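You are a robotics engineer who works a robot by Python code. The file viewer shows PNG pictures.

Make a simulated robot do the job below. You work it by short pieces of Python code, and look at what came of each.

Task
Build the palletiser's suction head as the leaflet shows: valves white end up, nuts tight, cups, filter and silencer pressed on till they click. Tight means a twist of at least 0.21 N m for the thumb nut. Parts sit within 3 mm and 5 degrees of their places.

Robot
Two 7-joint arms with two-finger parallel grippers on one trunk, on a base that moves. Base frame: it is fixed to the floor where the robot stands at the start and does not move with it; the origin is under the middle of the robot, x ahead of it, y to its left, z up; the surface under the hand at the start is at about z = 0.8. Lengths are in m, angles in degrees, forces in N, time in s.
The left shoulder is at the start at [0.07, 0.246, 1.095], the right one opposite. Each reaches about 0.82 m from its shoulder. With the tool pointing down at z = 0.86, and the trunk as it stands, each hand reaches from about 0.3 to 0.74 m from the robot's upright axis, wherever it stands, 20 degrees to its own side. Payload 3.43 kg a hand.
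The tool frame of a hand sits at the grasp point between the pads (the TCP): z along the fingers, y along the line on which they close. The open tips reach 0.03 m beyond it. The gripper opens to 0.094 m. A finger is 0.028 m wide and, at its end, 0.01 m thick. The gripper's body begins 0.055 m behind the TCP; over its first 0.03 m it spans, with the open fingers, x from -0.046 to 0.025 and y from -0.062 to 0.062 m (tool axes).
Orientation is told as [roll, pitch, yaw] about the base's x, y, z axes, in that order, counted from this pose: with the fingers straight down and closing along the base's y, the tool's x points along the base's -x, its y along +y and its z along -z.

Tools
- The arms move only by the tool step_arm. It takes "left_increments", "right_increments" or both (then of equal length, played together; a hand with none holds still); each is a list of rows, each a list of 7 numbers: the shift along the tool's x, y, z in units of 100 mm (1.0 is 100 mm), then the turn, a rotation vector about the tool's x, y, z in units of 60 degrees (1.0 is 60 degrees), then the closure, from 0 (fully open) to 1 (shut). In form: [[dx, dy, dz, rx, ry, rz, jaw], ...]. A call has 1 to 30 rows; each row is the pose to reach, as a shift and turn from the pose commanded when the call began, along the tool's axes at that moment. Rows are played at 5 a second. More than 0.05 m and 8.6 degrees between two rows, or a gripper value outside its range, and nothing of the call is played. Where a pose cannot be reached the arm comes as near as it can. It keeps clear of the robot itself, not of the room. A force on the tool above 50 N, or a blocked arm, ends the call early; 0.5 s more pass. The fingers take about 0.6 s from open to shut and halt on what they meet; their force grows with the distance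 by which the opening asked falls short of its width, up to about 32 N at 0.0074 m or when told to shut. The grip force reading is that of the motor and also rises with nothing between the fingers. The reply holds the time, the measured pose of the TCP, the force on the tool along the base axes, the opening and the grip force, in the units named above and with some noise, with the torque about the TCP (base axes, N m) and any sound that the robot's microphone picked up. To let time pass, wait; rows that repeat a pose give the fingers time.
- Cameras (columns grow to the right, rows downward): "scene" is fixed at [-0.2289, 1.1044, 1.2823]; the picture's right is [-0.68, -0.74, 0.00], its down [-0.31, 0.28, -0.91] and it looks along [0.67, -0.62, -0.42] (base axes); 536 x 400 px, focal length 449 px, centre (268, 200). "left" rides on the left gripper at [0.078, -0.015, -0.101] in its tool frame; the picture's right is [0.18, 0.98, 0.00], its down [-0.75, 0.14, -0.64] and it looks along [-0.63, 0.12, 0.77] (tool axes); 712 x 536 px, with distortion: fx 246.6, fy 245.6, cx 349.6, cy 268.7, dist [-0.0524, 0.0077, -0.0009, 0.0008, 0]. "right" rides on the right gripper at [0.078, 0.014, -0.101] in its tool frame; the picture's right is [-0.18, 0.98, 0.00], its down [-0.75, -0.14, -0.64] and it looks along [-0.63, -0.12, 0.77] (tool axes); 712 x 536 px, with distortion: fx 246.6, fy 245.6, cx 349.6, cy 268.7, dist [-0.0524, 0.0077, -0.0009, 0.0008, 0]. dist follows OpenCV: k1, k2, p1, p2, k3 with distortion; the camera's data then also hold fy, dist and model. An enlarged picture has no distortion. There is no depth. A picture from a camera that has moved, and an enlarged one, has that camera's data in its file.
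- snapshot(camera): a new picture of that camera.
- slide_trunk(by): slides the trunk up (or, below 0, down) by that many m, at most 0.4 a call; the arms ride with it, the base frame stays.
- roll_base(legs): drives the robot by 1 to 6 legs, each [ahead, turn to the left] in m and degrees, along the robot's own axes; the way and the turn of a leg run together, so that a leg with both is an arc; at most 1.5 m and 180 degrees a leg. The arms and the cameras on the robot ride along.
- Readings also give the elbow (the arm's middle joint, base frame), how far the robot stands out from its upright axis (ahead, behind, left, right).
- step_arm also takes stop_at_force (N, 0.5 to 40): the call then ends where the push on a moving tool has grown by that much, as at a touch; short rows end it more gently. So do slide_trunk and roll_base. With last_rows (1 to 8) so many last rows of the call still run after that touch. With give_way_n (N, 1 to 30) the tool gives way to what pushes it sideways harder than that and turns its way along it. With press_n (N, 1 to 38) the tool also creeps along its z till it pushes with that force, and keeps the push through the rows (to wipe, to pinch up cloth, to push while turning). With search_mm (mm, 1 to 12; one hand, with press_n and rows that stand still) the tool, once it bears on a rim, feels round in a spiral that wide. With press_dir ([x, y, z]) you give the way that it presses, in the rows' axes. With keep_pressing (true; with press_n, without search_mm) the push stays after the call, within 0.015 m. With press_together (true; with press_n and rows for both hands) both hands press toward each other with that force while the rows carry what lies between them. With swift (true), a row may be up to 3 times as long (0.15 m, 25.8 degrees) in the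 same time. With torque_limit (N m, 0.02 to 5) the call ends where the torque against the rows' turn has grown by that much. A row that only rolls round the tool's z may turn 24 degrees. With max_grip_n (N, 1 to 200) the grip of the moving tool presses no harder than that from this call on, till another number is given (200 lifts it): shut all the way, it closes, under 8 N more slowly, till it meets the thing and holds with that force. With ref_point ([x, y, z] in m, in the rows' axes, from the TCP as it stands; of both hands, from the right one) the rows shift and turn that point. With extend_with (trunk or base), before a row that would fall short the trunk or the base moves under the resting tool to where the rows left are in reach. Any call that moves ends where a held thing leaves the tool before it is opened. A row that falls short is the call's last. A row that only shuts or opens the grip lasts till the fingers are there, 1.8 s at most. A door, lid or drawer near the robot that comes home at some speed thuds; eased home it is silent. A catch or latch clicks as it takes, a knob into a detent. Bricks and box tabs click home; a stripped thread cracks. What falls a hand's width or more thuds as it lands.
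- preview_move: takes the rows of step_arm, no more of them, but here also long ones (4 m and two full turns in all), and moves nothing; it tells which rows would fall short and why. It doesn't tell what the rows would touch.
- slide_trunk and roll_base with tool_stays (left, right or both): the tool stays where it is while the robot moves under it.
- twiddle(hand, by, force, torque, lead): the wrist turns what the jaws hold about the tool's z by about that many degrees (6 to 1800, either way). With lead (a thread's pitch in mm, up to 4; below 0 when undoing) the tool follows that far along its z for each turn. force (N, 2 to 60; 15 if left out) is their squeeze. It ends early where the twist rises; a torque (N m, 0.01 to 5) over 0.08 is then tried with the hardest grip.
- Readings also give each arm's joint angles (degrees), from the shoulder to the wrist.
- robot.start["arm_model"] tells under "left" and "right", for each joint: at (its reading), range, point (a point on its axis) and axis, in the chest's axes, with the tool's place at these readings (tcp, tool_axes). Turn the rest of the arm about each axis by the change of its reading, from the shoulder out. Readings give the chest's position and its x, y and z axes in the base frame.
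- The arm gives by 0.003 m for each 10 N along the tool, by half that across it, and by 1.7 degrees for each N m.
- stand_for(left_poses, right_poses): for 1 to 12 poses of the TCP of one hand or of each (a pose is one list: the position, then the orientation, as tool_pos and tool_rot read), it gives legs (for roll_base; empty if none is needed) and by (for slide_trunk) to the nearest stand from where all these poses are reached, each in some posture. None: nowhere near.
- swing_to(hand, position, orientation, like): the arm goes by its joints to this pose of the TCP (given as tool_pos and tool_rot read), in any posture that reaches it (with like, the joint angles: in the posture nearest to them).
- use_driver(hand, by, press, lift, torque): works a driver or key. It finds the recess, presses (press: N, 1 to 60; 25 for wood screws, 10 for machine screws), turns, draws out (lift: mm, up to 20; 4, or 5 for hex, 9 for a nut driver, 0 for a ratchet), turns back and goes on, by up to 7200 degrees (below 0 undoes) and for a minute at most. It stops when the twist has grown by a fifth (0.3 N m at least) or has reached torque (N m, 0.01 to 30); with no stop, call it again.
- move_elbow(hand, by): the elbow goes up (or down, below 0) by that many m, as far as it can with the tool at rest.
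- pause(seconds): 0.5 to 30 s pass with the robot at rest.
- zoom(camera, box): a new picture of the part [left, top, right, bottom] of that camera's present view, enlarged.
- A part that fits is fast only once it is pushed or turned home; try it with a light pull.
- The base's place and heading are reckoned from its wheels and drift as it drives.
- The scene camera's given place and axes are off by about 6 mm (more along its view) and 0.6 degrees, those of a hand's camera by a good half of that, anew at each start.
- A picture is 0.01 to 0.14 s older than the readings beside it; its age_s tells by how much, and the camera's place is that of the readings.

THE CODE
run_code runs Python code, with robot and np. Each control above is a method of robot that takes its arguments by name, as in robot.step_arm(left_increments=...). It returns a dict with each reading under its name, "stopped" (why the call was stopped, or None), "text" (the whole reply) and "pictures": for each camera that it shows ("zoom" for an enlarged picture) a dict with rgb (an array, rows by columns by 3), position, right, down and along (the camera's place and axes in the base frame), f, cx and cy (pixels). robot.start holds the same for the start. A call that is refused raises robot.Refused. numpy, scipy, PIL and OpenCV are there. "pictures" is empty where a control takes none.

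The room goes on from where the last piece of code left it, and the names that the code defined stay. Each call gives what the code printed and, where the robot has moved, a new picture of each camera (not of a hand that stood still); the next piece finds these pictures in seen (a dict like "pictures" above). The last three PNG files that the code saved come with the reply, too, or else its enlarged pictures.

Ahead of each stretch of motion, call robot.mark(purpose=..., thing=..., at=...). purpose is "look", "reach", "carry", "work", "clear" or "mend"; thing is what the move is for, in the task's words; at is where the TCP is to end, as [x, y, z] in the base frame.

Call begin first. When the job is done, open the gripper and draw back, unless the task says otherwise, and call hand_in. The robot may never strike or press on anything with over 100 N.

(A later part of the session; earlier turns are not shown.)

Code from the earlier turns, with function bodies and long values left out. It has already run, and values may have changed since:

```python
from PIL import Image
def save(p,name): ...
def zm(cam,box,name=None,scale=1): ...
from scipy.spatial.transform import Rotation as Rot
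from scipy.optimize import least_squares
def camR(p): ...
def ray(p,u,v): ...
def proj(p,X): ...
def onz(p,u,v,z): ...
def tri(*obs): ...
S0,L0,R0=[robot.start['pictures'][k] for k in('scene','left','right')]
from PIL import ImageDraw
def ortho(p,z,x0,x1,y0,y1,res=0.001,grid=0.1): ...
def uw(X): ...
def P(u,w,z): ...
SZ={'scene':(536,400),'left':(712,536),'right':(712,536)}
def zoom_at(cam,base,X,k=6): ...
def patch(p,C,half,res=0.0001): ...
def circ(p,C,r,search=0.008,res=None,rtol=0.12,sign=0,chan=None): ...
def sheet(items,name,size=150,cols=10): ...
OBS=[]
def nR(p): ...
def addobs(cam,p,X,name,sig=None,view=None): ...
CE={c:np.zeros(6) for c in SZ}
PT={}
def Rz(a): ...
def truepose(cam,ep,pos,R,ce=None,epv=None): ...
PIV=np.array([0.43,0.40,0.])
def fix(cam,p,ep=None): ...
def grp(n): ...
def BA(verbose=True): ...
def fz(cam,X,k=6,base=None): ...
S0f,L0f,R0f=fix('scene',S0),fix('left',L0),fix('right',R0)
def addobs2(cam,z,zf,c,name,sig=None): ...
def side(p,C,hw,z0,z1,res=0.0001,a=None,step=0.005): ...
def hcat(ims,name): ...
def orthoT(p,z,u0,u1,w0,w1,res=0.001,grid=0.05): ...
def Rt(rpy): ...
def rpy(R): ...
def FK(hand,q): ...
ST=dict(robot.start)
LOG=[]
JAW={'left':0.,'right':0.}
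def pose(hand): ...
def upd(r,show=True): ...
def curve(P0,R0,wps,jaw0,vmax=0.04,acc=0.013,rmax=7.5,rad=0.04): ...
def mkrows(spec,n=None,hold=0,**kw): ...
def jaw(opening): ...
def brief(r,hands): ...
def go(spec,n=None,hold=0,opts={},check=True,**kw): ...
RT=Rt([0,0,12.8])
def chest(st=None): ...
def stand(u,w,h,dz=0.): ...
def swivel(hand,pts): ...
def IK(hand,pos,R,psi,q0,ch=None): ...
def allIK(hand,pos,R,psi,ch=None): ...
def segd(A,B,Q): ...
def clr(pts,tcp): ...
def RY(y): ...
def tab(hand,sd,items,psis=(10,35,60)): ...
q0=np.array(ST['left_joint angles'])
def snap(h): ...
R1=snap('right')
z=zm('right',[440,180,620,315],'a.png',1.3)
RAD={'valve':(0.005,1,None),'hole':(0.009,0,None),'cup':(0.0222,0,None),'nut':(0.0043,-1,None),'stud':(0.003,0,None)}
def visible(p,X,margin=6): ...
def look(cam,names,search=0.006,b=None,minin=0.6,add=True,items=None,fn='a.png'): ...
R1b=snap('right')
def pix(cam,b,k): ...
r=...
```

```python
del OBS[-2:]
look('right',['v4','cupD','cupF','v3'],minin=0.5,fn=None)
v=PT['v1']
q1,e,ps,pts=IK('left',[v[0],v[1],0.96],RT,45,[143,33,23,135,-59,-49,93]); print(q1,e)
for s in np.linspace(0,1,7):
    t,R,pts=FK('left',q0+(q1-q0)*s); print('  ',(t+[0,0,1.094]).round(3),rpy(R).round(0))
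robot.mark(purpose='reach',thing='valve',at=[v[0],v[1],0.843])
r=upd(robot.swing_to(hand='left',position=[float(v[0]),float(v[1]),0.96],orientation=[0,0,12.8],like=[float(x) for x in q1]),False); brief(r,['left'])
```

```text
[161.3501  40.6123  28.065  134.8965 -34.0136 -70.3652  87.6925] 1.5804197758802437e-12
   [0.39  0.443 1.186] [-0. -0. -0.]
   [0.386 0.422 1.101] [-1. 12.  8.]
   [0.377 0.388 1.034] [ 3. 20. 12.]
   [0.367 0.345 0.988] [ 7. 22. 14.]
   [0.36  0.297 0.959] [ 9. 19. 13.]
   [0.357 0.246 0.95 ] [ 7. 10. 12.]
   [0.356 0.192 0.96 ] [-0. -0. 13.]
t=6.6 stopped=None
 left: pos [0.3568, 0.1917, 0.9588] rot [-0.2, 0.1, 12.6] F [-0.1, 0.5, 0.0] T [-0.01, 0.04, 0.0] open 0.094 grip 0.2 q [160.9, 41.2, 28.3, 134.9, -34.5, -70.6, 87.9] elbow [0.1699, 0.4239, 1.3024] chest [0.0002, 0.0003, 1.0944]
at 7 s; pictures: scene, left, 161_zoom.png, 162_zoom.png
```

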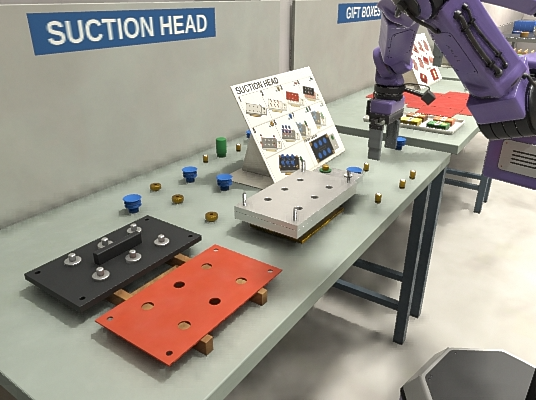

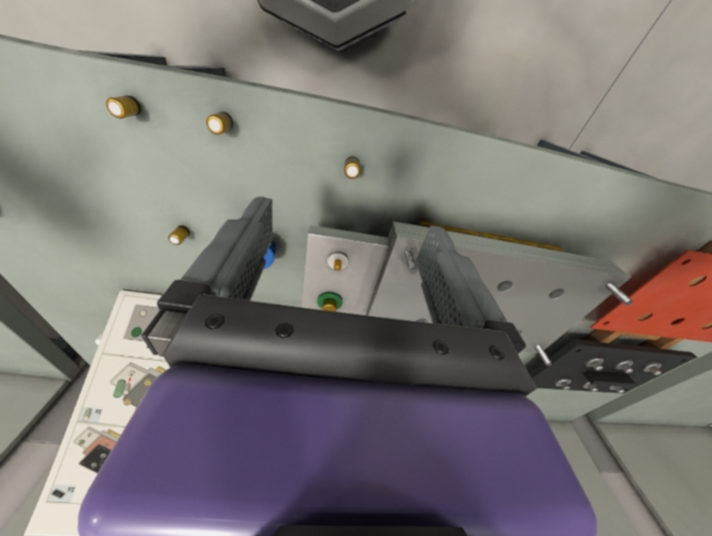

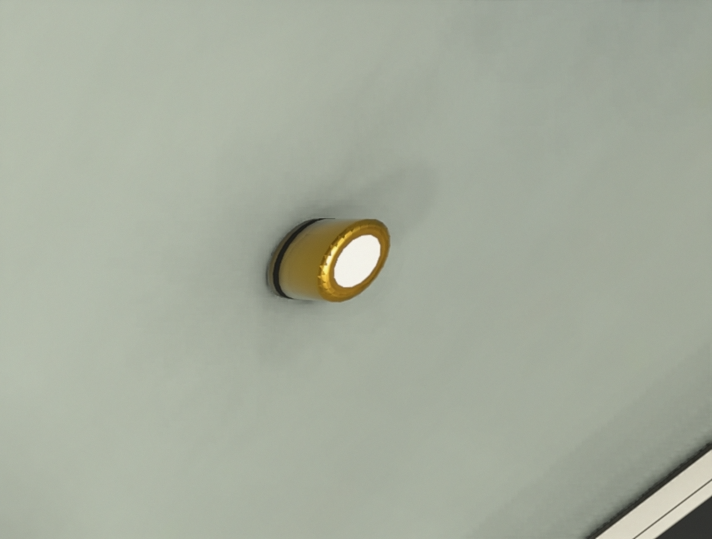

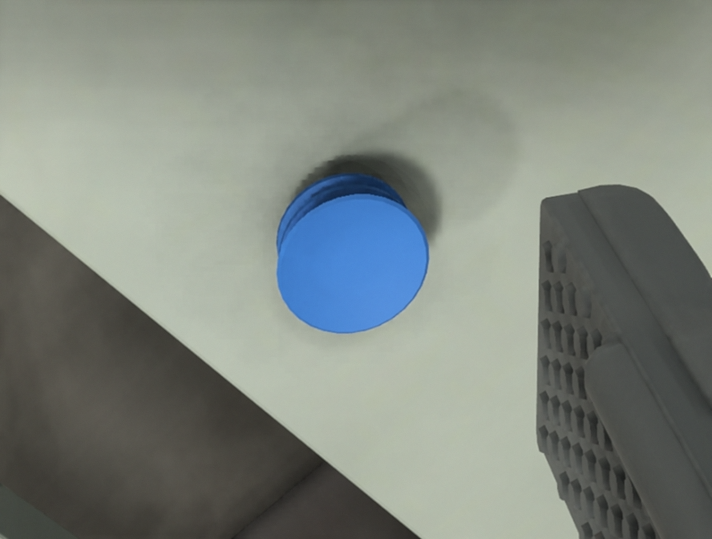

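```python
r=upd(robot.pause(seconds=0.5),False)
L1=snap('left'); print(L1['position'],seen['left']['position'])
look('left',['v1','v2','v3','v4','hnm','hnl','gnr','gnr2','gnm2','gnl2','gfr'],b=L1,search=0.008)
for l in LOG:
    if l[0]=='left': print(l[0],l[1],l[3],l[2].T@(l[3]-l[1]),(l[4]@l[2]).ravel())
def mark_pts(z,pts,scale=1):
    im=Image.fromarray(z['rgb']).resize((int(z['rgb'].shape[1]*scale),int(z['rgb'].shape[0]*scale)),Image.LANCZOS); d=ImageDraw.Draw(im)
    for X in pts:
        u,v_=proj(z,X)*scale; d.line([(u-5,v_),(u+5,v_)],fill=(255,0,255)); d.line([(u,v_-5),(u,v_+5)],fill=(255,0,255))
    return im
T0,Rr=pose('left'); ims=[]; ZT=[]
for sy in(-1,1):
    z,zf=fz('left',T0+Rr@[0,sy*0.047,0.026],6,base=L1); ZT.append(z); ims.append(mark_pts(z,[T0+Rr@[sx*0.014,sy*0.047,0.03] for sx in(-1,1)]))
hcat(ims,'b.png')
```

```text
[0.2833 0.1636 1.0632] [0.2833 0.1634 1.0632]
left [0.3898 0.4439 1.1867] [0.3125 0.4309 1.2904] [ 0.0771 -0.013  -0.1038] [ 0.1824  0.9832 -0.0011 -0.7552  0.1394 -0.6405 -0.6296  0.1177  0.768 ]
left [0.3899 0.4439 1.1866] [0.3127 0.4309 1.2903] [ 0.077  -0.013  -0.1038] [ 0.1823  0.9832 -0.0012 -0.7552  0.1393 -0.6405 -0.6296  0.1177  0.768 ]
left [0.3567 0.1918 0.9587] [0.2833 0.1636 1.0632] [ 0.078  -0.0119 -0.1043] [ 0.1848  0.9828 -0.0019 -0.7538  0.1405 -0.6419 -0.6306  0.1201  0.7668]
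at 7 s; pictures: scene, a.png, b.png
```

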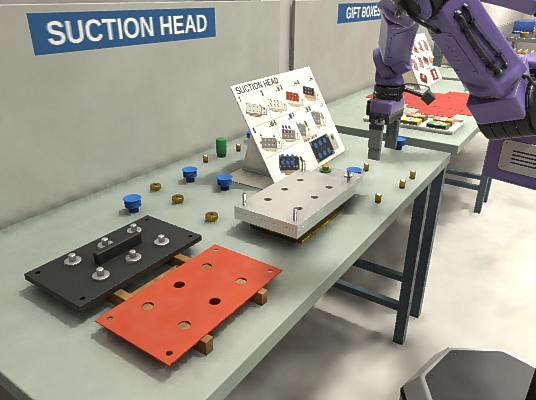

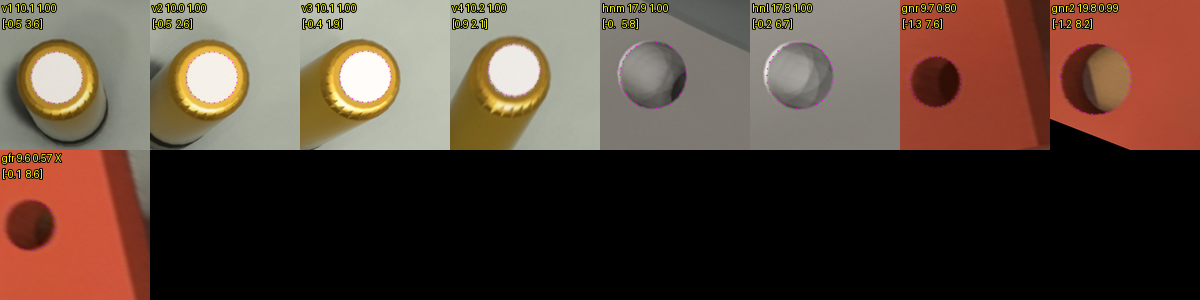

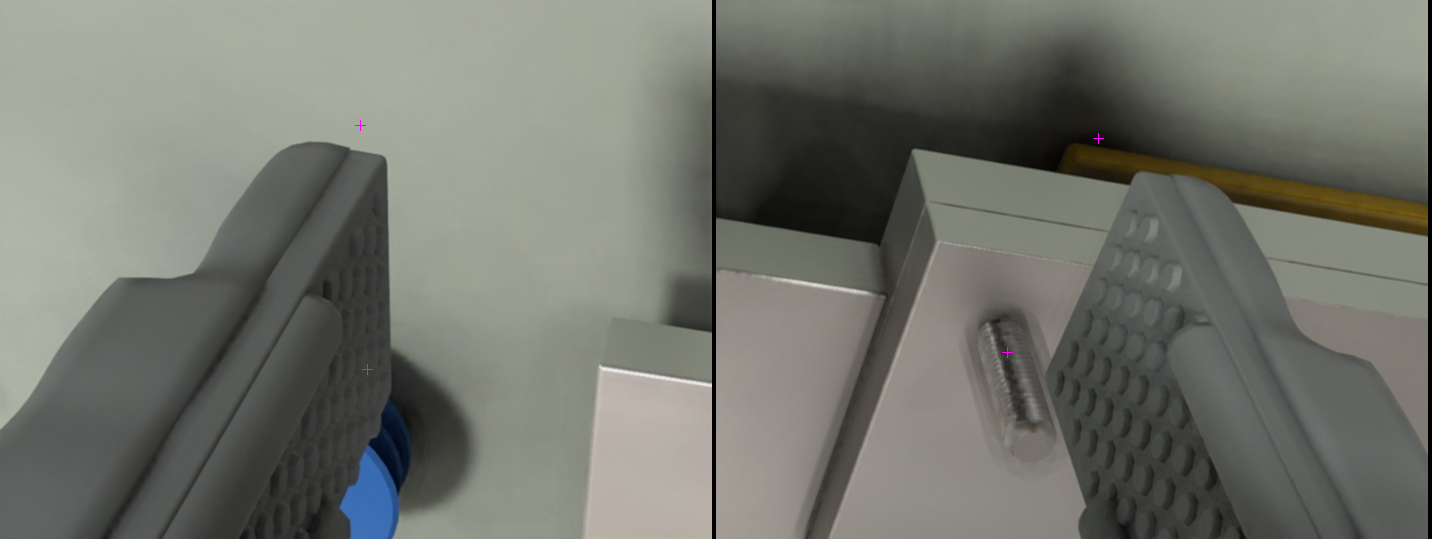

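```python
TR,RR=pose('right'); R2=snap('right'); ims=[]; ZR=[]
for sy in(-1,1):
    z,zf=fz('right',TR+RR@[0,sy*0.047,0.026],6,base=R2); ZR.append(z); ims.append(mark_pts(z,[TR+RR@[sx*0.014,sy*0.047,0.03] for sx in(-1,1)]))
hcat(ims,'a.png')
def crop(z,c,s=30,k=7):
    im=Image.fromarray(z['rgb']).crop((c[0]-s,c[1]-s,c[0]+s,c[1]+s)).resize((2*s*k,2*s*k),Image.BICUBIC); d=ImageDraw.Draw(im,'RGBA')
    for i in range(-s,s,10):
        d.line([((i+s)*k,0),((i+s)*k,im.height)],fill=(255,255,0,70)); d.line([(0,(i+s)*k),(im.width,(i+s)*k)],fill=(255,255,0,70)); d.text(((i+s)*k,0),str(c[0]+i),fill=(255,0,255,255)); d.text((0,(i+s)*k),str(c[1]+i),fill=(255,0,255,255))
    return im
hcat([crop(ZT[0],(380,160),k=6),crop(ZT[0],(390,390),k=6),crop(ZT[1],(420,180),k=6),crop(ZT[1],(330,380),k=6)],'b.png')
```

```text
at 7 s; pictures: a.png, b.png
```

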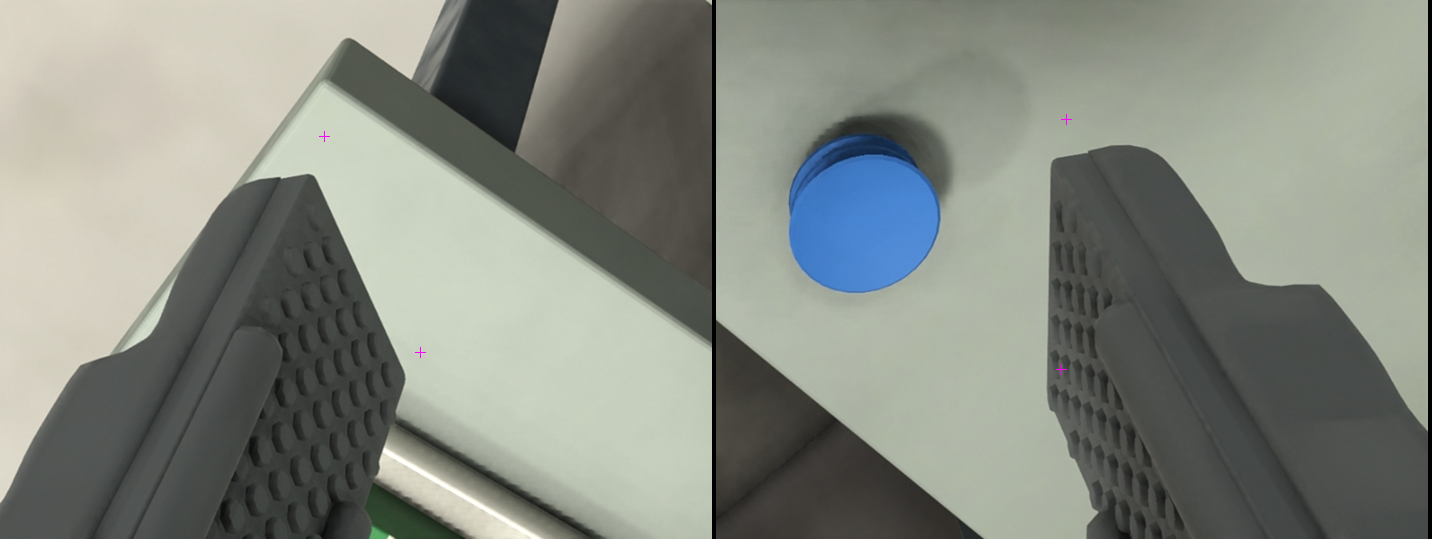

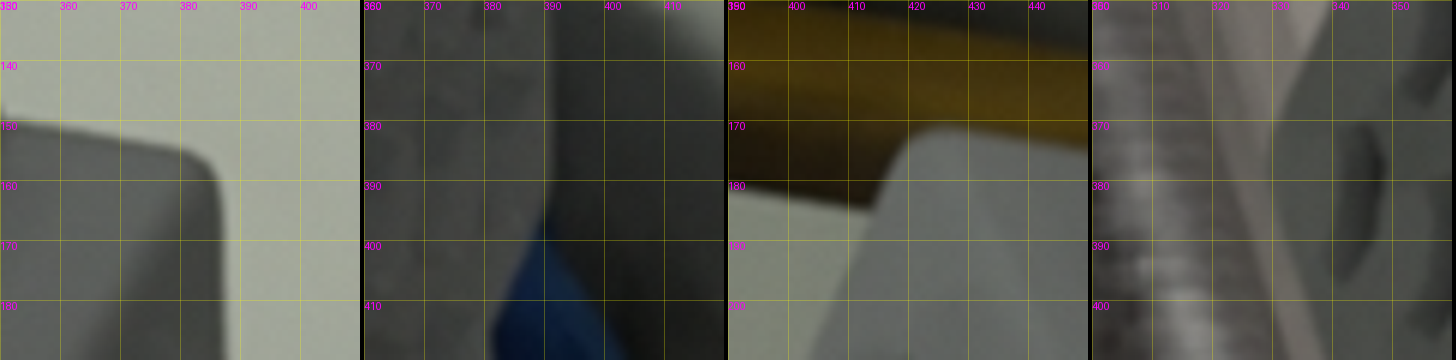

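```python
def cdir(z,u,v): d=np.array([(u-z['cx'])/z['f'],(v-z['cy'])/z['f'],1.]); return d/np.linalg.norm(d)
TIPOBS={'left':[(ZT[0],387,156,1,-1),(ZT[0],391.5,391,-1,-1),(ZT[1],421,170,1,1),(ZT[1],327.5,376,-1,1)],
        'right':[(ZR[0],313,174,1,-1),(ZR[0],406,377,-1,-1),(ZR[1],335,159,1,1),(ZR[1],331,400,-1,1)]}
MR={h:Rot.from_matrix([l[4]@l[2] for l in LOG if l[0]==h]).mean().as_matrix() for h in('left','right')}  # tool->cam
for h in MR:
    def f(x):
        R=Rot.from_rotvec(x[3:6]).as_matrix()@MR[h]; out=[]
        for z,u,v_,sx,sy in TIPOBS[h]:
            c=R@(np.array([sx*x[6],sy*0.047,0])-x[:3]); out+=list((c/np.linalg.norm(c)-cdir(z,u,v_))/0.001)
        return np.r_[out,x[3:6]/0.004]
    s=least_squares(f,[0.078,0,-0.13,0,0,0,0.014],x_scale=0.001); print(h,'cam rel. tip centre',s.x[:3]*1000,np.degrees(s.x[3:6]),s.x[6]*2000,s.cost)
# views
VIEWS={}
for o in OBS:
    key=(o['cam'],tuple(np.round(o['pos'],3)))
    if key not in VIEWS:
        if o['cam']=='scene': VIEWS[key]=None
        else:
            l=min((l for l in LOG if l[0]==o['cam']),key=lambda l:np.linalg.norm(l[3]-o['pos'])); VIEWS[key]=(l[1],l[2])
    o['view']=key
print(VIEWS.keys())
MT={'left':np.array([0.078,-0.015,-0.101]),'right':np.array([0.078,0.014,-0.101])}
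def BA2(H,st=0.0007,sr=0.0015,scale=False):
    names=sorted({o['f'] for o in OBS}); groups=sorted({grp(n) for n in names}); vs=list(VIEWS)
    x0=np.concatenate([np.zeros(18),np.zeros(6*len(vs))]+[PT[n][:2] for n in names]+[[np.mean([PT[n][2] for n in names if grp(n)==g]) for g in groups]]); z0=x0[-len(groups):].copy()
    ci=np.array([list(SZ).index(o['cam']) for o in OBS]); vi=np.array([vs.index(o['view']) for o in OBS]); ni=np.array([names.index(o['f']) for o in OBS]); gi=np.array([groups.index(grp(n)) for n in names])
    pos=np.array([o['pos'] if H==1 or o['cam']=='scene' else VIEWS[o['view']][0]+VIEWS[o['view']][1]@MT[o['cam']] for o in OBS])
    R=np.array([o['R'] if H==1 or o['cam']=='scene' else MR[o['cam']]@VIEWS[o['view']][1].T for o in OBS]); d=np.array([o['d'] for o in OBS]); sg=np.array([o['sig'] for o in OBS])
    def un(x):
        k=18+6*len(vs); return x[:18].reshape(3,6),x[18:k].reshape(-1,6),np.c_[x[k:k+2*len(names)].reshape(-1,2),x[k+2*len(names):][gi]],x[k+2*len(names):]
    pri=np.array([[.005,.005,.008]+[.007]*3,[.002]*3+[.004]*3,[.002]*3+[.004]*3])
    def res(x):
        ce,vv,X,z=un(x); e=ce[ci]+vv[vi]; c=np.einsum('nij,nj->ni',R,X[ni]-pos)-e[:,:3]; c=Rot.from_rotvec(e[:,3:]).apply(c); r=(c/np.linalg.norm(c,axis=1,keepdims=True)-d)/sg[:,None]
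        ex=[(np.linalg.norm(X[names.index('gnl')]-X[names.index('gnr')])-0.248)/0.00005] if scale else []
        return np.concatenate([r.ravel(),(ce/pri).ravel(),(vv/([st]*3+[sr]*3)).ravel(),(z-z0)/0.05,ex])
    s=least_squares(res,x0,x_scale=0.001); ce,vv,X,z=un(s.x); print('H',H,'cost',round(s.cost,1),dict(zip(groups,z.round(4))),'gasket',np.linalg.norm(X[names.index('gnl')]-X[names.index('gnr')]))
    for c,e in zip(SZ,ce): print('  ',c,(e[:3]*1000).round(1),np.degrees(e[3:]).round(2))
    for k,e in zip(vs,vv): print('    ',k[0],(e[:3]*1000).round(1),np.degrees(e[3:]).round(2))
    return dict(zip(names,X)),ce
for H in(1,2):
    for sc in(False,True): BA2(H,scale=sc)
```

```text
left cam rel. tip centre [  78.0975  -14.9931 -130.579 ] [-0.0019  0.0098  0.1044] 26.863089026663438 0.23968138631692668
right cam rel. tip centre [  78.9239   15.8597 -129.6759] [0.0178 0.0422 0.1224] 27.151209262840865 2.0559951329601174
dict_keys([('scene', (np.float64(-0.229), np.float64(1.104), np.float64(1.282))), ('left', (np.float64(0.312), np.float64(0.431), np.float64(1.29))), ('right', (np.float64(0.278), np.float64(0.062), np.float64(1.205))), ('right', (np.float64(0.355), np.float64(-0.176), np.float64(1.223))), ('left', (np.float64(0.283), np.float64(0.164), np.float64(1.063)))])
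H 1 cost 6.6 {'cup': np.float64(0.8355), 'gask': np.float64(0.8273), 'hole': np.float64(0.8642), 'nut': np.float64(0.8154), 'valve': np.float64(0.8236)} gasket 0.2482198643394358
   scene [-5.6 -3.1 11.1] [ 0.01 -0.07  0.14]
   left [-1.7 -1.3  0. ] [0.04 0.21 0.1 ]
   right [ 1.3 -1.  -1.7] [ 0.1  -0.19  0.02]
     scene [-0.1 -0.1  0.1] [ 0.   -0.    0.01]
     left [ 0.3 -0.2 -0.1] [0.02 0.01 0.01]
     right [ 0.1 -0.2 -0.2] [ 0.   -0.02  0.01]
     right [0.1 0.1 0. ] [ 0.01 -0.01 -0.01]
     left [-0.5  0.1  0.1] [-0.01  0.02  0.01]
H 1 cost 6.6 {'cup': np.float64(0.8357), 'gask': np.float64(0.8275), 'hole': np.float64(0.8644), 'nut': np.float64(0.8156), 'valve': np.float64(0.8238)} gasket 0.24800098567864423
   scene [-5.4 -3.3 11.8] [ 0.01 -0.07  0.14]
   left [-1.8 -1.3  0. ] [0.04 0.21 0.1 ]
   right [ 1.4 -1.  -1.7] [ 0.09 -0.19  0.02]
     scene [-0.1 -0.1  0.1] [ 0.   -0.    0.01]
     left [ 0.3 -0.3 -0.1] [0.01 0.01 0.01]
     right [ 0.1 -0.2 -0.2] [ 0.01 -0.02  0.01]
     right [ 0.1  0.1 -0. ] [ 0.01 -0.01 -0.01]
     left [-0.5  0.1  0.1] [-0.01  0.02  0.01]
H 2 cost 6.0 {'cup': np.float64(0.8334), 'gask': np.float64(0.8251), 'hole': np.float64(0.8622), 'nut': np.float64(0.8133), 'valve': np.float64(0.8214)} gasket 0.24862323781475684
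   scene [-4.6 -1.5 10.7] [ 0.01 -0.01  0.16]
   left [-0.1  0.5 -0.4] [0.05 0.15 0.16]
   right [ 0.7 -0.7  0.1] [ 0.17 -0.24 -0.05]
     scene [-0.1 -0.   0.1] [ 0.   -0.    0.01]
     left [ 0.  -0.1  0. ] [-0.    0.07 -0.03]
     right [ 0.2 -0.3 -0.3] [-0.01 -0.06  0.  ]
     right [-0.1  0.2  0.3] [ 0.04  0.03 -0.01]
     left [-0.   0.2 -0.1] [ 0.01 -0.05  0.05]
H 2 cost 6.4 {'cup': np.float64(0.834), 'gask': np.float64(0.8257), 'hole': np.float64(0.8627), 'nut': np.float64(0.8139), 'valve': np.float64(0.822)} gasket 0.24800278956204597
   scene [-4.1 -2.  12.5] [ 0.01 -0.01  0.16]
   left [-0.3  0.4 -0.4] [0.05 0.16 0.16]
   right [ 0.9 -0.7  0.1] [ 0.16 -0.24 -0.04]
     scene [-0.1 -0.   0.1] [ 0.   -0.    0.01]
     left [-0.1 -0.3  0.2] [-0.01  0.07 -0.02]
     right [ 0.2 -0.3 -0.2] [-0.   -0.05  0.  ]
     right [-0.1  0.2  0.2] [ 0.03  0.02 -0.01]
     left [ 0.1  0.3 -0.2] [ 0.02 -0.05  0.05]
at 7 s; pictures: none, as the robot has not moved
```

```python
Xs,ce=BA2(2,scale=True)
old=dict(PT)
# carry single-view points over with the scene camera
CE['scene']=ce[0]
for k in('v5','v6','cupE','filter'):
    o,d=ray(S0f,*proj(S0f,old[k])); uv=proj(S0f,old[k]); zz={'v5':0.822,'v6':0.822,'cupE':0.834,'filter':0.858}[k]; PT[k]=onz(fix('scene',S0),*uv,zz)
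PT.update(Xs)
PT['cupF']=Xs['cupF']
MNT={}
for i,h in((1,'left'),(2,'right')): MNT[h]=[MT[h]+MR[h].T@ce[i,:3],Rot.from_rotvec(ce[i,3:]).as_matrix()@MR[h]]
MNT['left'][0]=MNT['left'][0]; print(MNT)
hs=[PT[k] for k in PT if grp(k)=='hole']; Bc=np.mean(hs,0); dW=(PT['hnl']+PT['hfl']-PT['hnr']-PT['hfr']); th=np.arctan2(-dW[0],dW[1]); print('body',Bc,np.degrees(th))
U=np.array([np.cos(th),np.sin(th),0]); W=np.array([-np.sin(th),np.cos(th),0]); TH=np.degrees(th)
def RY(y): return Rt([0,0,TH+y])
for a,sa in(('n',-1),('f',1)):
    for b,sb in(('r',-1),('l',1)): PT['s'+a+b]=Bc+sa*0.064*U+sb*0.124*W+[0,0,0.028]
for k in PT: print(k,PT[k],uw(PT[k]))
ZT0=0.798; TIP=0.0296
BASE=np.zeros(3); BSIG=np.array([1e-4,1e-4,1e-4]); HE={'left':np.zeros(6),'right':np.zeros(6)}
def rawpose(hand): return np.array(ST[hand+'_tool_pos'],float),Rt(ST[hand+'_tool_rot'])
def corr(p,R,base,he):
    Q=Rz(base[2]); return Q@(p-PIV)+PIV+[base[0],base[1],0]+he[:3],Rot.from_rotvec(he[3:]).as_matrix()@Q@R
def pose(hand): return corr(*rawpose(hand),BASE,HE[hand])
def campose(hand,p,R): return p+R@MNT[hand][0],MNT[hand][1]@R.T
_fix_old=fix
def fix(cam,p):
    if cam=='scene': return _fix_old(cam,p)
    q=dict(p); pos,R=campose(cam,*pose(cam)); q['position']=pos; q['right'],q['down'],q['along']=R; return q
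def snap(h): return robot.snapshot(camera=h)['pictures'][h]
RAD['stud']=(0.003,0,None)
def meas(cam,k,b,search,X=None,spec=None):
    X=PT[k] if X is None else X; bf=fix(cam,b)
    if not visible(bf,X): return None
    r_,sg,ch=spec or RAD.get(grp(k)) or ((0.0097 if k[-1]=='2' else 0.0048),0,[1,-1,0])
    dist=np.linalg.norm(X-bf['position']); kk=min(6,max(1.5,dist/(r_*1.4+search)/1.8)) if cam!='scene' else 6
    z,zf=fz(cam,X,kk,base=b); c,rr,inl,dbg=circ(zf,X,r_,search=search,sign=sg,chan=ch,rtol=0.05)
    dc=camR(zf)@(c-zf['position']); return dict(k=k,X=X,c=c,r=rr,inl=inl,dbg=dbg,d=dc/np.linalg.norm(dc),dist=dist)
ITEMS=[]
def loc(hand,names,search=0.005,minin=0.55,b=None,free=False):
    """localise the hand against mapped features"""
    global BASE,BSIG
    b=b or snap(hand); ms=[]
    for k in names:
        m=meas(hand,k,b,search)
        if m is None: continue
        ok=m['inl']>=minin; ITEMS.append((f"{k} {m['r']*2000:.1f} {m['inl']:.2f}{'' if ok else ' X'}\n{((m['c']-m['X'])[:2]*1000).round(1)}",m['dbg']))
        if ok: ms.append(m)
    if not ms: print('loc: nothing found'); return ms
    p,R=rawpose(hand); b0=BASE.copy(); bs=np.array([.02,.02,.03]) if free else BSIG
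    def f(x,raw=False):
        pos,Rc=campose(hand,*corr(p,R,x[:3],x[3:])); out=[]
        for m in ms:
            c=Rc@(m['X']-pos); e=(c/np.linalg.norm(c)-m['d'])*m['dist']; out.append(np.linalg.norm(e)*1000 if raw else e/(0.0002+0.0005*m['dist']))
        return np.array(out) if raw else np.r_[np.ravel(out),(x[:3]-b0)/bs,x[3:6]/0.0008,x[6:]/0.0015]
    s=least_squares(f,np.r_[b0,np.zeros(6)],x_scale=0.001,loss='soft_l1',f_scale=2); BASE=s.x[:3]; HE[hand]=s.x[3:]
    if free: BSIG=np.sqrt(np.diag(np.linalg.inv(s.jac.T@s.jac)))[:3]
    print('loc',hand,'base',(BASE[:2]*1000).round(1),np.degrees(BASE[2]).round(2),'hand',(s.x[3:6]*1000).round(1),np.degrees(s.x[6:]).round(2),'res',dict(zip([m['k'] for m in ms],f(s.x,True).round(2).tolist())))
    return ms
def flush(fn='a.png',size=160,cols=8):
    if ITEMS: sheet(ITEMS,fn,size=size,cols=cols)
    ITEMS.clear()
loc('left',['v1','v2','v3','v4','hnm','hnl','gnr2']); flush()
def grab(hand,pos,R,open_,close,**kw):
    rows=mkrows({hand:[(pos,R,jaw(open_))]},**kw); rr=rows[hand+'_increments']; rr+=[rr[-1][:6]+[jaw(open_)],rr[-1][:6]+[jaw(close)],rr[-1][:6]+[jaw(close)]]
    pv=robot.preview_move(**rows)
    if 'every row is in reach' not in pv['text']: print('NOT MOVED:',pv['text']); raise RuntimeError('preview')
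    r=upd(robot.step_arm(**rows),False); JAW[hand]=jaw(close); brief(r,[hand]); return r
ZV=0.822-0.0105+TIP
v=PT['v1']; robot.mark(purpose='reach',thing='valve',at=[v[0],v[1],ZV])
r=grab('left',[v[0],v[1],ZV],RY(0),0.036,0.010,acc=0.01)
print(pose('left')[0]-[v[0],v[1],ZV])
```

```text
H 2 cost 6.4 {'cup': np.float64(0.834), 'gask': np.float64(0.8257), 'hole': np.float64(0.8627), 'nut': np.float64(0.8139), 'valve': np.float64(0.822)} gasket 0.24800278956204597
   scene [-4.1 -2.  12.5] [ 0.01 -0.01  0.16]
   left [-0.3  0.4 -0.4] [0.05 0.16 0.16]
   right [ 0.9 -0.7  0.1] [ 0.16 -0.24 -0.04]
     scene [-0.1 -0.   0.1] [ 0.   -0.    0.01]
     left [-0.1 -0.3  0.2] [-0.01  0.07 -0.02]
     right [ 0.2 -0.3 -0.2] [-0.   -0.05  0.  ]
     right [-0.1  0.2  0.2] [ 0.03  0.02 -0.01]
     left [ 0.1  0.3 -0.2] [ 0.02 -0.05  0.05]
{'left': [array([ 0.0779, -0.0153, -0.1016]), array([[ 0.1836,  0.983 ,  0.0025],
       [-0.7536,  0.1424, -0.6417],
       [-0.6311,  0.1159,  0.767 ]])], 'right': [array([ 0.0783,  0.015 , -0.1005]), array([[-0.1817,  0.9834, -0.0025],
       [-0.7521, -0.1406, -0.6439],
       [-0.6336, -0.1151,  0.7651]])]}
body [0.4296 0.4046 0.8627] 12.790988634081215
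v1 [0.3553 0.1923 0.822 ] [0.3891 0.1089 0.822 ]
v2 [0.3651 0.0658 0.822 ] [ 0.3706 -0.0166  0.822 ]
v3 [ 0.3838 -0.0173  0.822 ] [ 0.3705 -0.1019  0.822 ]
v4 [0.5107 0.0295 0.822 ] [ 0.5045 -0.0843  0.822 ]
hnr [0.4061 0.3276 0.8627] [0.4685 0.2296 0.8627]
hnm [0.3906 0.3958 0.8627] [0.4686 0.2995 0.8627]
hnl [0.3751 0.464  0.8627] [0.4685 0.3694 0.8627]
hfr [0.4842 0.3452 0.8627] [0.5486 0.2294 0.8627]
hfm [0.4686 0.4135 0.8627] [0.5485 0.2995 0.8627]
hfl [0.4532 0.4817 0.8627] [0.5486 0.3694 0.8627]
cupA [0.7235 0.6743 0.834 ] [0.8549 0.4974 0.834 ]
cupD [0.4836 0.1255 0.834 ] [0.4994 0.0153 0.834 ]
cupB [0.7938 0.4646 0.834 ] [0.8769 0.2773 0.834 ]
cupC [0.6828 0.4282 0.834 ] [0.7607 0.2664 0.834 ]
gnl [0.2267 0.8755 0.8257] [0.4149 0.8036 0.8257]
gnr [0.2814 0.6337 0.8257] [0.4147 0.5556 0.8257]
gfr [0.4063 0.6619 0.8257] [0.5428 0.5555 0.8257]
gfl [0.3515 0.904  0.8257] [0.5429 0.8037 0.8257]
gnl2 [0.262  0.8282 0.8257] [0.4388 0.7496 0.8257]
gnm2 [0.2775 0.7599 0.8257] [0.4388 0.6796 0.8257]
gnr2 [0.2929 0.6916 0.8257] [0.4388 0.6096 0.8257]
gfl2 [0.34   0.8459 0.8257] [0.5189 0.7496 0.8257]
gfm2 [0.3556 0.7775 0.8257] [0.5189 0.6795 0.8257]
gfr2 [0.371  0.7093 0.8257] [0.5188 0.6095 0.8257]
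v5 [0.8926 0.3417 0.822 ] [0.9461 0.1356 0.822 ]
v6 [0.9106 0.1946 0.822 ] [ 0.9311 -0.0119  0.822 ]
cupE [0.9605 0.0887 0.834 ] [ 0.9563 -0.1262  0.834 ]
cupF [ 0.5602 -0.2225  0.834 ] [ 0.497 -0.341  0.834]
filter [0.9055 0.2695 0.858 ] [0.9427 0.0624 0.858 ]
nut1 [0.5584 0.5622 0.8139] [0.669  0.4246 0.8139]
nut2 [0.6971 0.5665 0.8139] [0.8052 0.3981 0.8139]
nut3 [0.8037 0.5684 0.8139] [0.9096 0.3763 0.8139]
snr [0.3947 0.2695 0.8907] [0.4446 0.1755 0.8907]
snl [0.3398 0.5114 0.8907] [0.4446 0.4235 0.8907]
sfr [0.5195 0.2979 0.8907] [0.5726 0.1755 0.8907]
sfl [0.4646 0.5397 0.8907] [0.5726 0.4235 0.8907]
loc left base [0. 0.] 0.0 hand [0.1 0.3 0.3] [ 0.01 -0.    0.06] res {'v1': 0.02, 'v2': 0.03, 'v3': 0.05, 'v4': 0.05, 'hnm': 0.04, 'hnl': 0.04, 'gnr2': 0.1}
t=9.8 stopped=None
 left: pos [0.3542, 0.1925, 0.8424] rot [0.1, -0.1, 13.0] F [-1.2, 0.2, -0.4] T [0.0, 0.02, 0.02] open 0.0152 grip 19.1 q [142.6, 33.2, 23.0, 135.0, -60.4, -48.9, 94.0] elbow [0.2436, 0.394, 1.2747] chest [0.0001, 0.0002, 1.0939] {'left_mean force': [0.02, 0.07, 0.06], 'right_mean force': [-0.04, 0.07, 0.0], "left joints allow a turn about the tool's z of": [280.0, -170.0]}
[-0.001   0.0005  0.0016]
at 10 s; pictures: scene, left, a.png
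```

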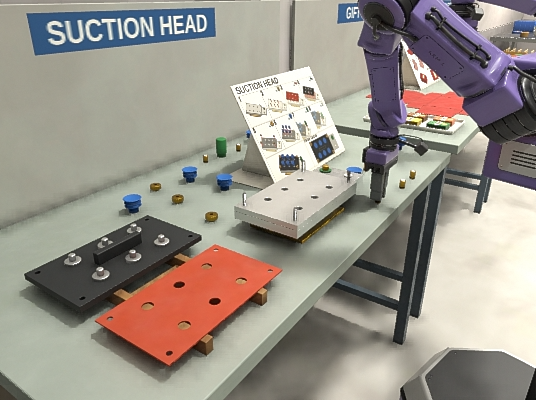

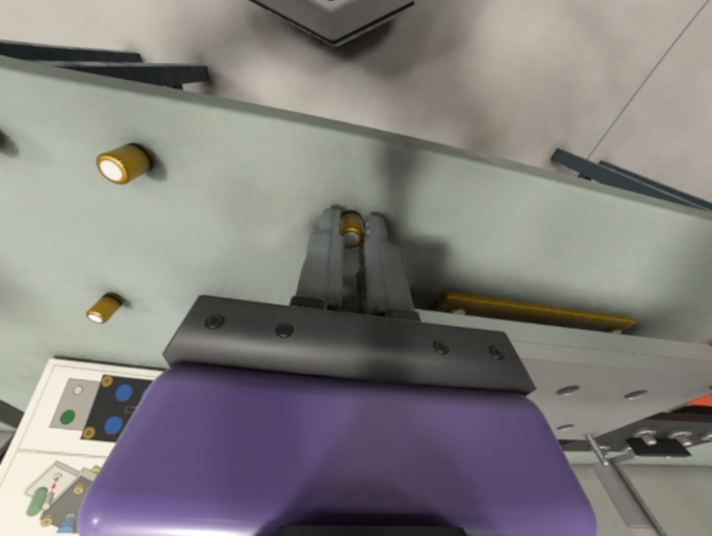

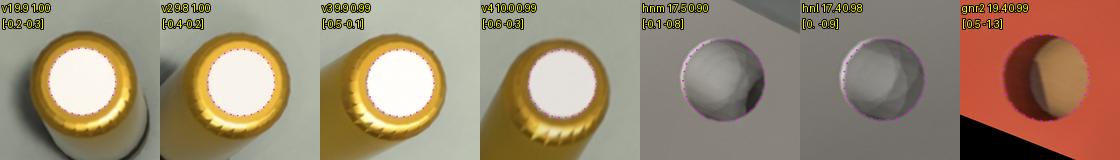

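```python
CMD={}
def mkrows(spec,n=None,hold=0,rel=False,**kw):
    """rel: plan from the measured pose; else from the tracked commanded pose"""
    C={}
    for h,wps in spec.items():
        P0,R0=pose(h) if (rel or h not in CMD) else corr(*CMD[h],BASE,HE[h]); C[h]=(P0,R0)+curve(P0,R0,wps,JAW[h],**kw)
    N=n or max(max(c[3] for c in C.values()),1); out={}
    for h,(P0,R0,at,_) in C.items():
        rows=[]
        for i in range(1,N+1):
            p,r,j=at(i/N); rows.append([*(R0.T@(p-P0)/0.1),*(np.degrees(r)/60),j])
        rows+= [rows[-1]]*hold
        out[h+'_increments']=[[float(x) for x in r] for r in rows]
    return out
def play(rows,check=True,**opts):
    hands=[k.split('_')[0] for k in rows]
    if check:
        pv=robot.preview_move(**rows)
        if 'every row is in reach' not in pv['text'] or 'fall short' in pv['text']: print('NOT MOVED:',pv['text']); raise RuntimeError('preview')
    before={h:CMD.get(h) or rawpose(h) for h in hands}
    r=upd(robot.step_arm(**rows,**opts),False)
    for h in hands:
        l=np.array(rows[h+'_increments'][-1]); p,R=before[h]; JAW[h]=l[6]
        CMD[h]=(p+R@l[:3]*0.1,R@Rot.from_rotvec(np.radians(l[3:6]*60)).as_matrix())
        if r['stopped'] or any(k in opts for k in('press_n','give_way_n')) or np.linalg.norm(CMD[h][0]-rawpose(h)[0])>0.006: CMD.pop(h)
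    brief(r,hands); return r
def go(spec,n=None,hold=0,opts={},rel=False,**kw): return play(mkrows(spec,n,hold,rel,**kw),**opts)
def grab(hand,pos,R,open_,close,via=[],**kw):
    rows=mkrows({hand:via+[(pos,R,jaw(open_))]},**kw); rr=rows[hand+'_increments']; rr+=[rr[-1][:6]+[jaw(open_)],rr[-1][:6]+[jaw(close)],rr[-1][:6]+[jaw(close)]]
    r=play(rows); print(' off',((pose(hand)[0]-pos)*1000).round(1)); return r
def settle(): return upd(robot.pause(seconds=0.5),False)
def inhand(hand,ztool,spec,search=0.004,b=None,lab='held'):
    """centre of a circle on the held part, at depth ztool along the tool; in tool axes"""
    b=b or snap(hand); p,R=pose(hand); m=meas(hand,'x',b,search,X=p+R@[0,0,ztool],spec=spec); t=R.T@(m['c']-p)
    ITEMS.append((f"{lab} {m['r']*2000:.1f} {m['inl']:.2f}\n{(t*1000).round(1)}",m['dbg'])); print(lab,(t*1000).round(2),'dia',round(m['r']*2000,2),round(m['inl'],2)); return t
CMD['left']=(np.array([PT['v1'][0]-0.0015,PT['v1'][1]+0.0003,0.8421]),RY(0.2))
loc('left',['v2','v4','hnm','hnl'])
zt=pose('left')[0][2]-0.822; t=inhand('left',zt,RAD['valve'])
def overhole(h,k,t,clear,R): 
    return PT[k]+[0,0,0.024+clear]-R@t
tg=overhole('left','hnr',t,0.006,RY(0)); p=pose('left')[0]
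robot.mark(purpose='carry',thing='valve',at=list(tg-[0,0,0.018]))
go({'left':[([p[0],p[1],0.955],RY(0),JAW['left']),([tg[0],tg[1],0.955],RY(0),JAW['left']),(tg,RY(0),JAW['left'])]},hold=2,rad=0.035)
b=snap('left'); loc('left',['hnr','hnm','hnl','v1x'][:3]+['v2','v3'],b=b,minin=0.45); t2=inhand('left',zt,RAD['valve'],b=b); flush()
p,R=pose('left'); print('valve - hole',((p+R@(t2+[0,0,0.024])-PT['hnr'])*1000).round(2))
z,zf=fz('left',PT['hnr']+[0,0,0.015],4,base=b); save(z,'b.png'); z,zf=fz('scene',PT['hnr']+[0,0,0.015],6); save(z,'c.png')
```

```text
loc left base [0. 0.] 0.0 hand [ 0.9  0.6 -0.9] [-0.04  0.01  0.07] res {'v2': 0.13, 'v4': 0.14, 'hnm': 0.11, 'hnl': 0.09}
held [ 0.18 -0.44 19.53] dia 9.88 0.88
t=12.6 stopped=None
 left: pos [0.4074, 0.3274, 0.9155] rot [0.4, 0.0, 12.6] F [0.1, 0.0, -0.7] T [0.02, -0.01, 0.03] open 0.0152 grip 18.7 q [162.9, 58.1, 9.3, 124.3, -47.2, -77.7, 71.7] elbow [0.1448, 0.4889, 1.2331] chest [-0.0002, -0.0004, 1.0942] {'left_mean force': [-0.06, -0.16, -0.2], 'right_mean force': [-0.32, -0.15, 0.3], "left joints allow a turn about the tool's z of": [260.0, -190.0]}
loc left base [0. 0.] 0.0 hand [-0.5 -0.9 -0.9] [-0.03 -0.    0.01] res {'hnr': 0.04, 'hnm': 0.02, 'hnl': 0.17}
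held [ 0.13 -0.46 19.53] dia 9.91 0.86
valve - hole [ 0.75 -1.31  8.37]
at 13 s; pictures: scene, left, a.png, b.png, c.png
```

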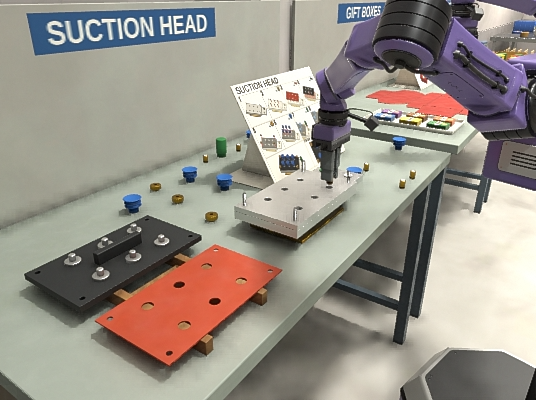

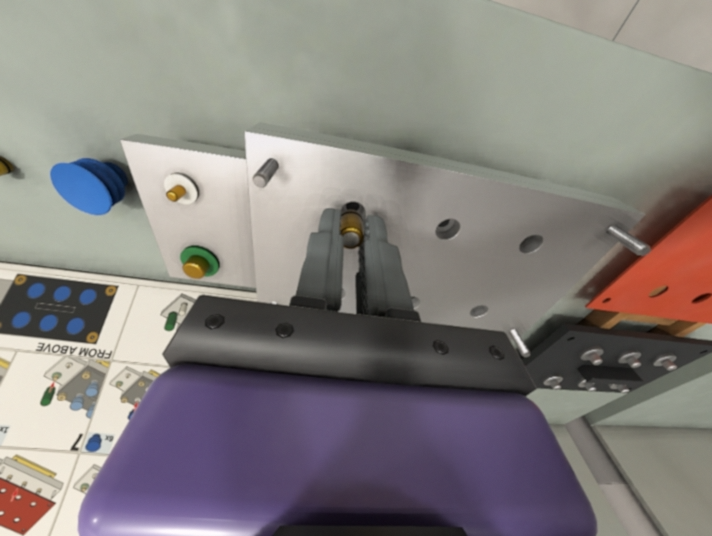

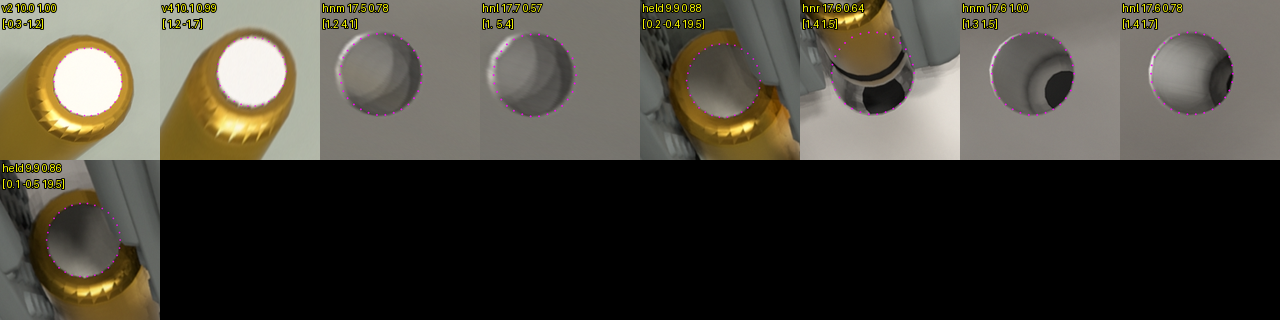

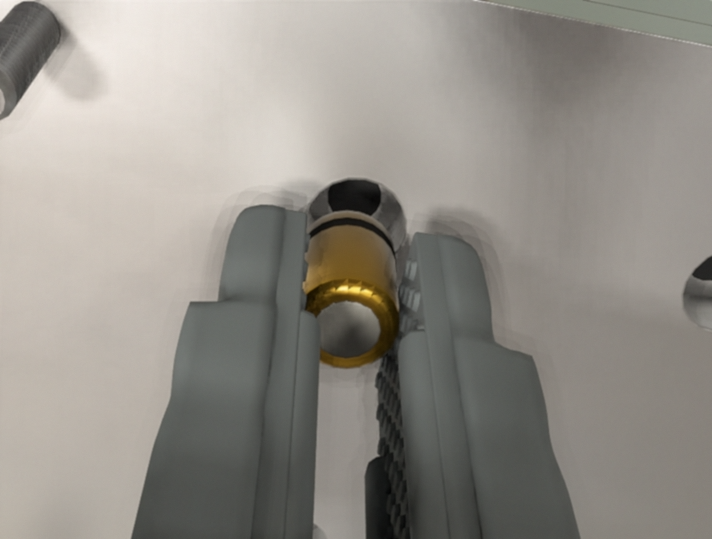

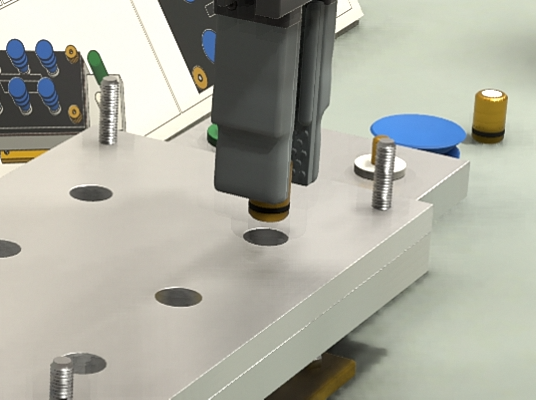

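```python
def insert(hand,tg,R=None,first=0.004,force=6,step=0.005,hold=1,**opts):
    p,R0=pose(hand); R=R0 if R is None else R; rv=np.degrees(Rot.from_matrix(R0.T@R).as_rotvec())/60
    zs=[p[2]-first*0.6,p[2]-first]; n=max(1,int(np.ceil((zs[-1]-tg[2])/step))); zs+=list(np.linspace(zs[-1],tg[2],n+1)[1:])+[tg[2]]*hold
    rows=[[*map(float,R0.T@(np.array([tg[0],tg[1],z])-p)/0.1),*map(float,rv),float(JAW[hand])] for z in zs]
    r=play({hand+'_increments':rows},stop_at_force=force,**opts); print(' off',((pose(hand)[0]-tg)*1000).round(1)); return r
p,R=pose('left'); tg=PT['hnr']+[0,0,-0.012]-R@(t2+[0,0,0.024])
r=insert('left',tg)
b=snap('left'); loc('left',['hnm','hnl'],b=b,minin=0.45); t3=inhand('left',zt,RAD['valve'],b=b); flush()
p,R=pose('left'); print('valve - hole',((p+R@(t3+[0,0,0.024])-PT['hnr'])*1000).round(2))
z,zf=fz('scene',PT['hnr']+[0,0,0.015],6); save(z,'c.png')
```

```text
t=14.2 stopped=None
 left: pos [0.4064, 0.3273, 0.8952] rot [0.4, 0.0, 12.6] F [-0.4, 0.7, 1.8] T [0.01, -0.01, 0.0] open 0.0152 grip 18.7 q [159.6, 58.1, 9.1, 124.2, -50.7, -74.2, 71.4] elbow [0.152, 0.4903, 1.2298] chest [-0.0006, -0.0007, 1.0943] {"left joints allow a turn about the tool's z of": [250.0, -190.0]}
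 off [-0.2 -1.4  0.1]
loc left base [ 0. -0.] 0.0 hand [ 0.  -0.4 -0.7] [-0.03 -0.01  0.  ] res {'hnm': 0.08, 'hnl': 0.2}
held [ 0.11 -0.45 19.53] dia 9.92 0.88
valve - hole [  0.3   -0.88 -11.72]
at 14 s; pictures: scene, left, a.png, c.png
```

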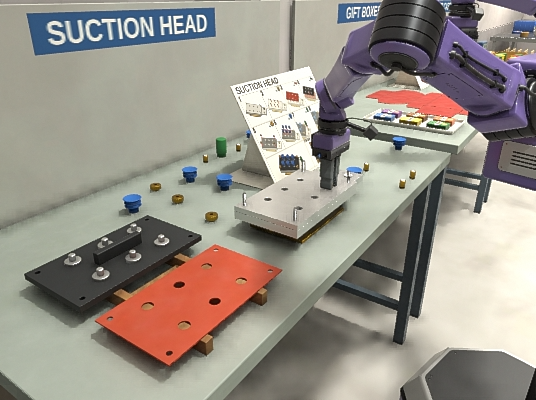

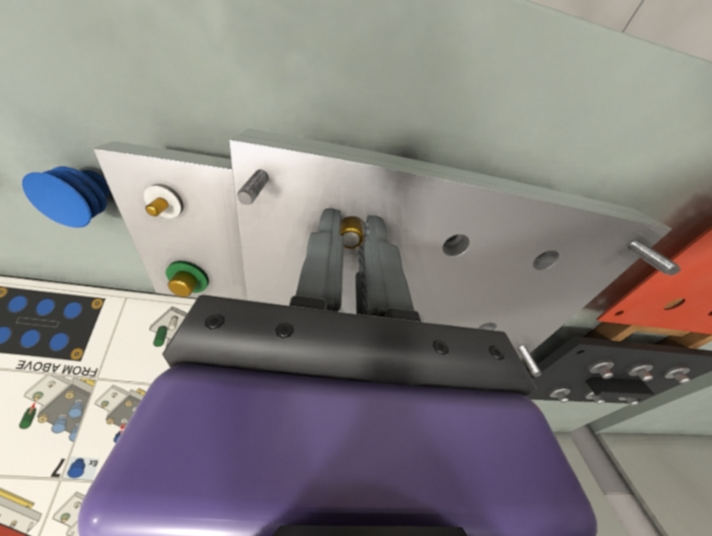

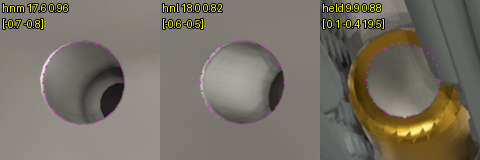

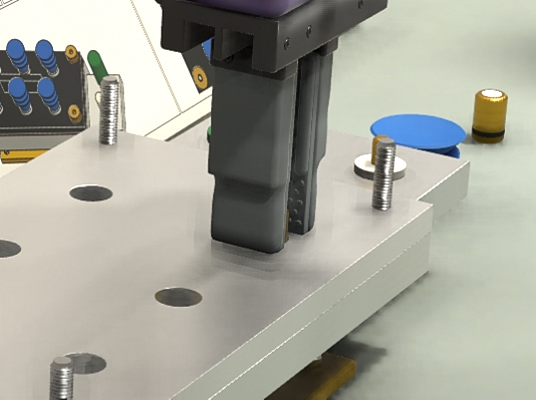

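```python
def letgo_rows(hand,opening): return [[0.,0,0,0,0,0,jaw(opening)]]
def release_and_grab(hand,pos,R,open_,close,zc,rel_open=None,via=[],R1=None,**kw):
    p,R0=pose(hand); ro=rel_open or open_; JAW[hand]=jaw(ro)
    wps=[([p[0],p[1],zc],R0,jaw(ro))]+via+[([pos[0],pos[1],zc],R,jaw(open_)),(pos,R,jaw(open_))]
    rows=mkrows({hand:wps},rad=0.04,**kw); rr=letgo_rows(hand,ro)+rows[hand+'_increments']; rr+=[rr[-1][:6]+[jaw(open_)],rr[-1][:6]+[jaw(close)],rr[-1][:6]+[jaw(close)]]
    r=play({hand+'_increments':rr}); print(' off',((pose(hand)[0]-pos)*1000).round(1)); return r
def release_up(hand,opening,dz):
    p,R0=pose(hand); JAW[hand]=jaw(opening); rr=letgo_rows(hand,opening)+mkrows({hand:[(p+[0,0,dz],R0,jaw(opening))]},rel=True)[hand+'_increments']
    return play({hand+'_increments':rr})
def valve_carry(hand,k,R,locs,near,zc=0.955):
    global zt,t2
    b=snap(hand)
    if locs: loc(hand,locs,b=b)
    zt=pose(hand)[0][2]-0.822; t=inhand(hand,zt,RAD['valve'],b=b)
    assert abs(t[0])<0.004 and 0.013<ST[hand+'_opening']<0.017
    tg=overhole(hand,k,t,0.006,R); p,R0=pose(hand)
    robot.mark(purpose='carry',thing='valve',at=[float(x) for x in tg-[0,0,0.018]])
    go({hand:[([p[0],p[1],zc],R0,JAW[hand]),([tg[0],tg[1],zc],R,JAW[hand]),(tg,R,JAW[hand])]},hold=2,rad=0.035)
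    return valve_seat(hand,k,near)
def valve_seat(hand,k,near):
    b=snap(hand); ms=loc(hand,[k]+near,b=b,minin=0.45); t2=inhand(hand,zt,RAD['valve'],b=b); assert len(ms)>=2
    p,R=pose(hand); e=p+R@(t2+[0,0,0.024])-PT[k]; print('valve - hole',(e*1000).round(2)); assert np.linalg.norm(e[:2])<0.005
    r=insert(hand,PT[k]+[0,0,-0.012]-R@(t2+[0,0,0.024]))
    b=snap(hand); loc(hand,near,b=b,minin=0.45); t3=inhand(hand,zt,RAD['valve'],b=b)
    p,R=pose(hand); e=p+R@(t3+[0,0,0.024])-PT[k]; print('SEATED? valve - hole',(e*1000).round(2)); flush(); return e
v=PT['v2']; robot.mark(purpose='reach',thing='valve',at=[v[0],v[1],ZV])
r=release_and_grab('left',np.array([v[0],v[1],ZV]),RY(0),0.034,0.010,0.95)
PT['v1']=PT['hnr']+[0,0,0.012]
e=valve_carry('left','hnm',RY(0),['v3','v4'],['hnl','v1','hfl'])
```

```text
t=18.9 stopped=None
 left: pos [0.365, 0.0662, 0.843] rot [0.3, -0.1, 12.6] F [0.3, 0.0, 0.8] T [-0.02, 0.03, -0.01] open 0.0152 grip 17.0 q [136.1, 8.6, 38.4, 123.1, -45.3, -44.5, 99.8] elbow [0.2857, 0.2734, 1.288] chest [0.0003, 0.0001, 1.0948] {'left_mean force': [0.03, 0.05, 0.09], 'right_mean force': [-0.03, 0.03, 0.15], "left joints allow a turn about the tool's z of": [300.0, -120.0]}
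 off [-0.   0.   1.2]
loc left base [0. 0.] 0.0 hand [0.7 0.4 0.3] [-0.   -0.    0.01] res {'v3': 0.1}
held [ 0.24 -0.28 21.3 ] dia 10.02 0.93
t=22.5 stopped=None
 left: pos [0.3916, 0.3956, 0.9141] rot [0.3, -0.1, 12.6] F [-0.1, -0.2, -0.8] T [0.02, 0.01, 0.0] open 0.0152 grip 16.5 q [155.8, 95.3, 28.0, 122.6, -52.6, -118.0, 82.5] elbow [0.09, 0.5333, 1.0733] chest [0.0003, 0.0003, 1.0949] {'left_mean force': [0.16, 0.18, -0.65], 'right_mean force': [0.33, 0.35, 0.01], "left joints allow a turn about the tool's z of": [250.0, -90.0]}
loc left base [ 0. -0.] 0.0 hand [ 0.1 -0.3 -1.3] [ 0.   -0.01 -0.01] res {'hnm': 0.3, 'hnl': 0.18, 'v1': 0.35, 'hfl': 0.16}
held [ 0.15 -0.28 21.3 ] dia 10.02 0.9
valve - hole [ 1.01 -0.54  4.86]
t=24.0 stopped=None
 left: pos [0.3905, 0.3967, 0.8971] rot [0.3, 0.0, 12.6] F [0.9, 0.4, -0.4] T [0.02, 0.01, 0.01] open 0.0152 grip 16.8 q [150.8, 95.5, 30.0, 122.6, -56.2, -114.3, 80.1] elbow [0.0846, 0.5355, 1.0711] chest [0.0004, 0.0003, 1.0947] {"left joints allow a turn about the tool's z of": [250.0, -90.0]}
 off [-0.1  0.6 -0.1]
loc left base [0. 0.] 0.0 hand [ 0.6  0.3 -1.2] [-0.01 -0.    0.01] res {'hnl': 0.19, 'v1': 0.18}
held [ 0.14 -0.28 21.3 ] dia 10.01 0.94
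SEATED? valve - hole [  0.33   1.07 -12.11]
at 24 s; pictures: scene, left, a.png
```

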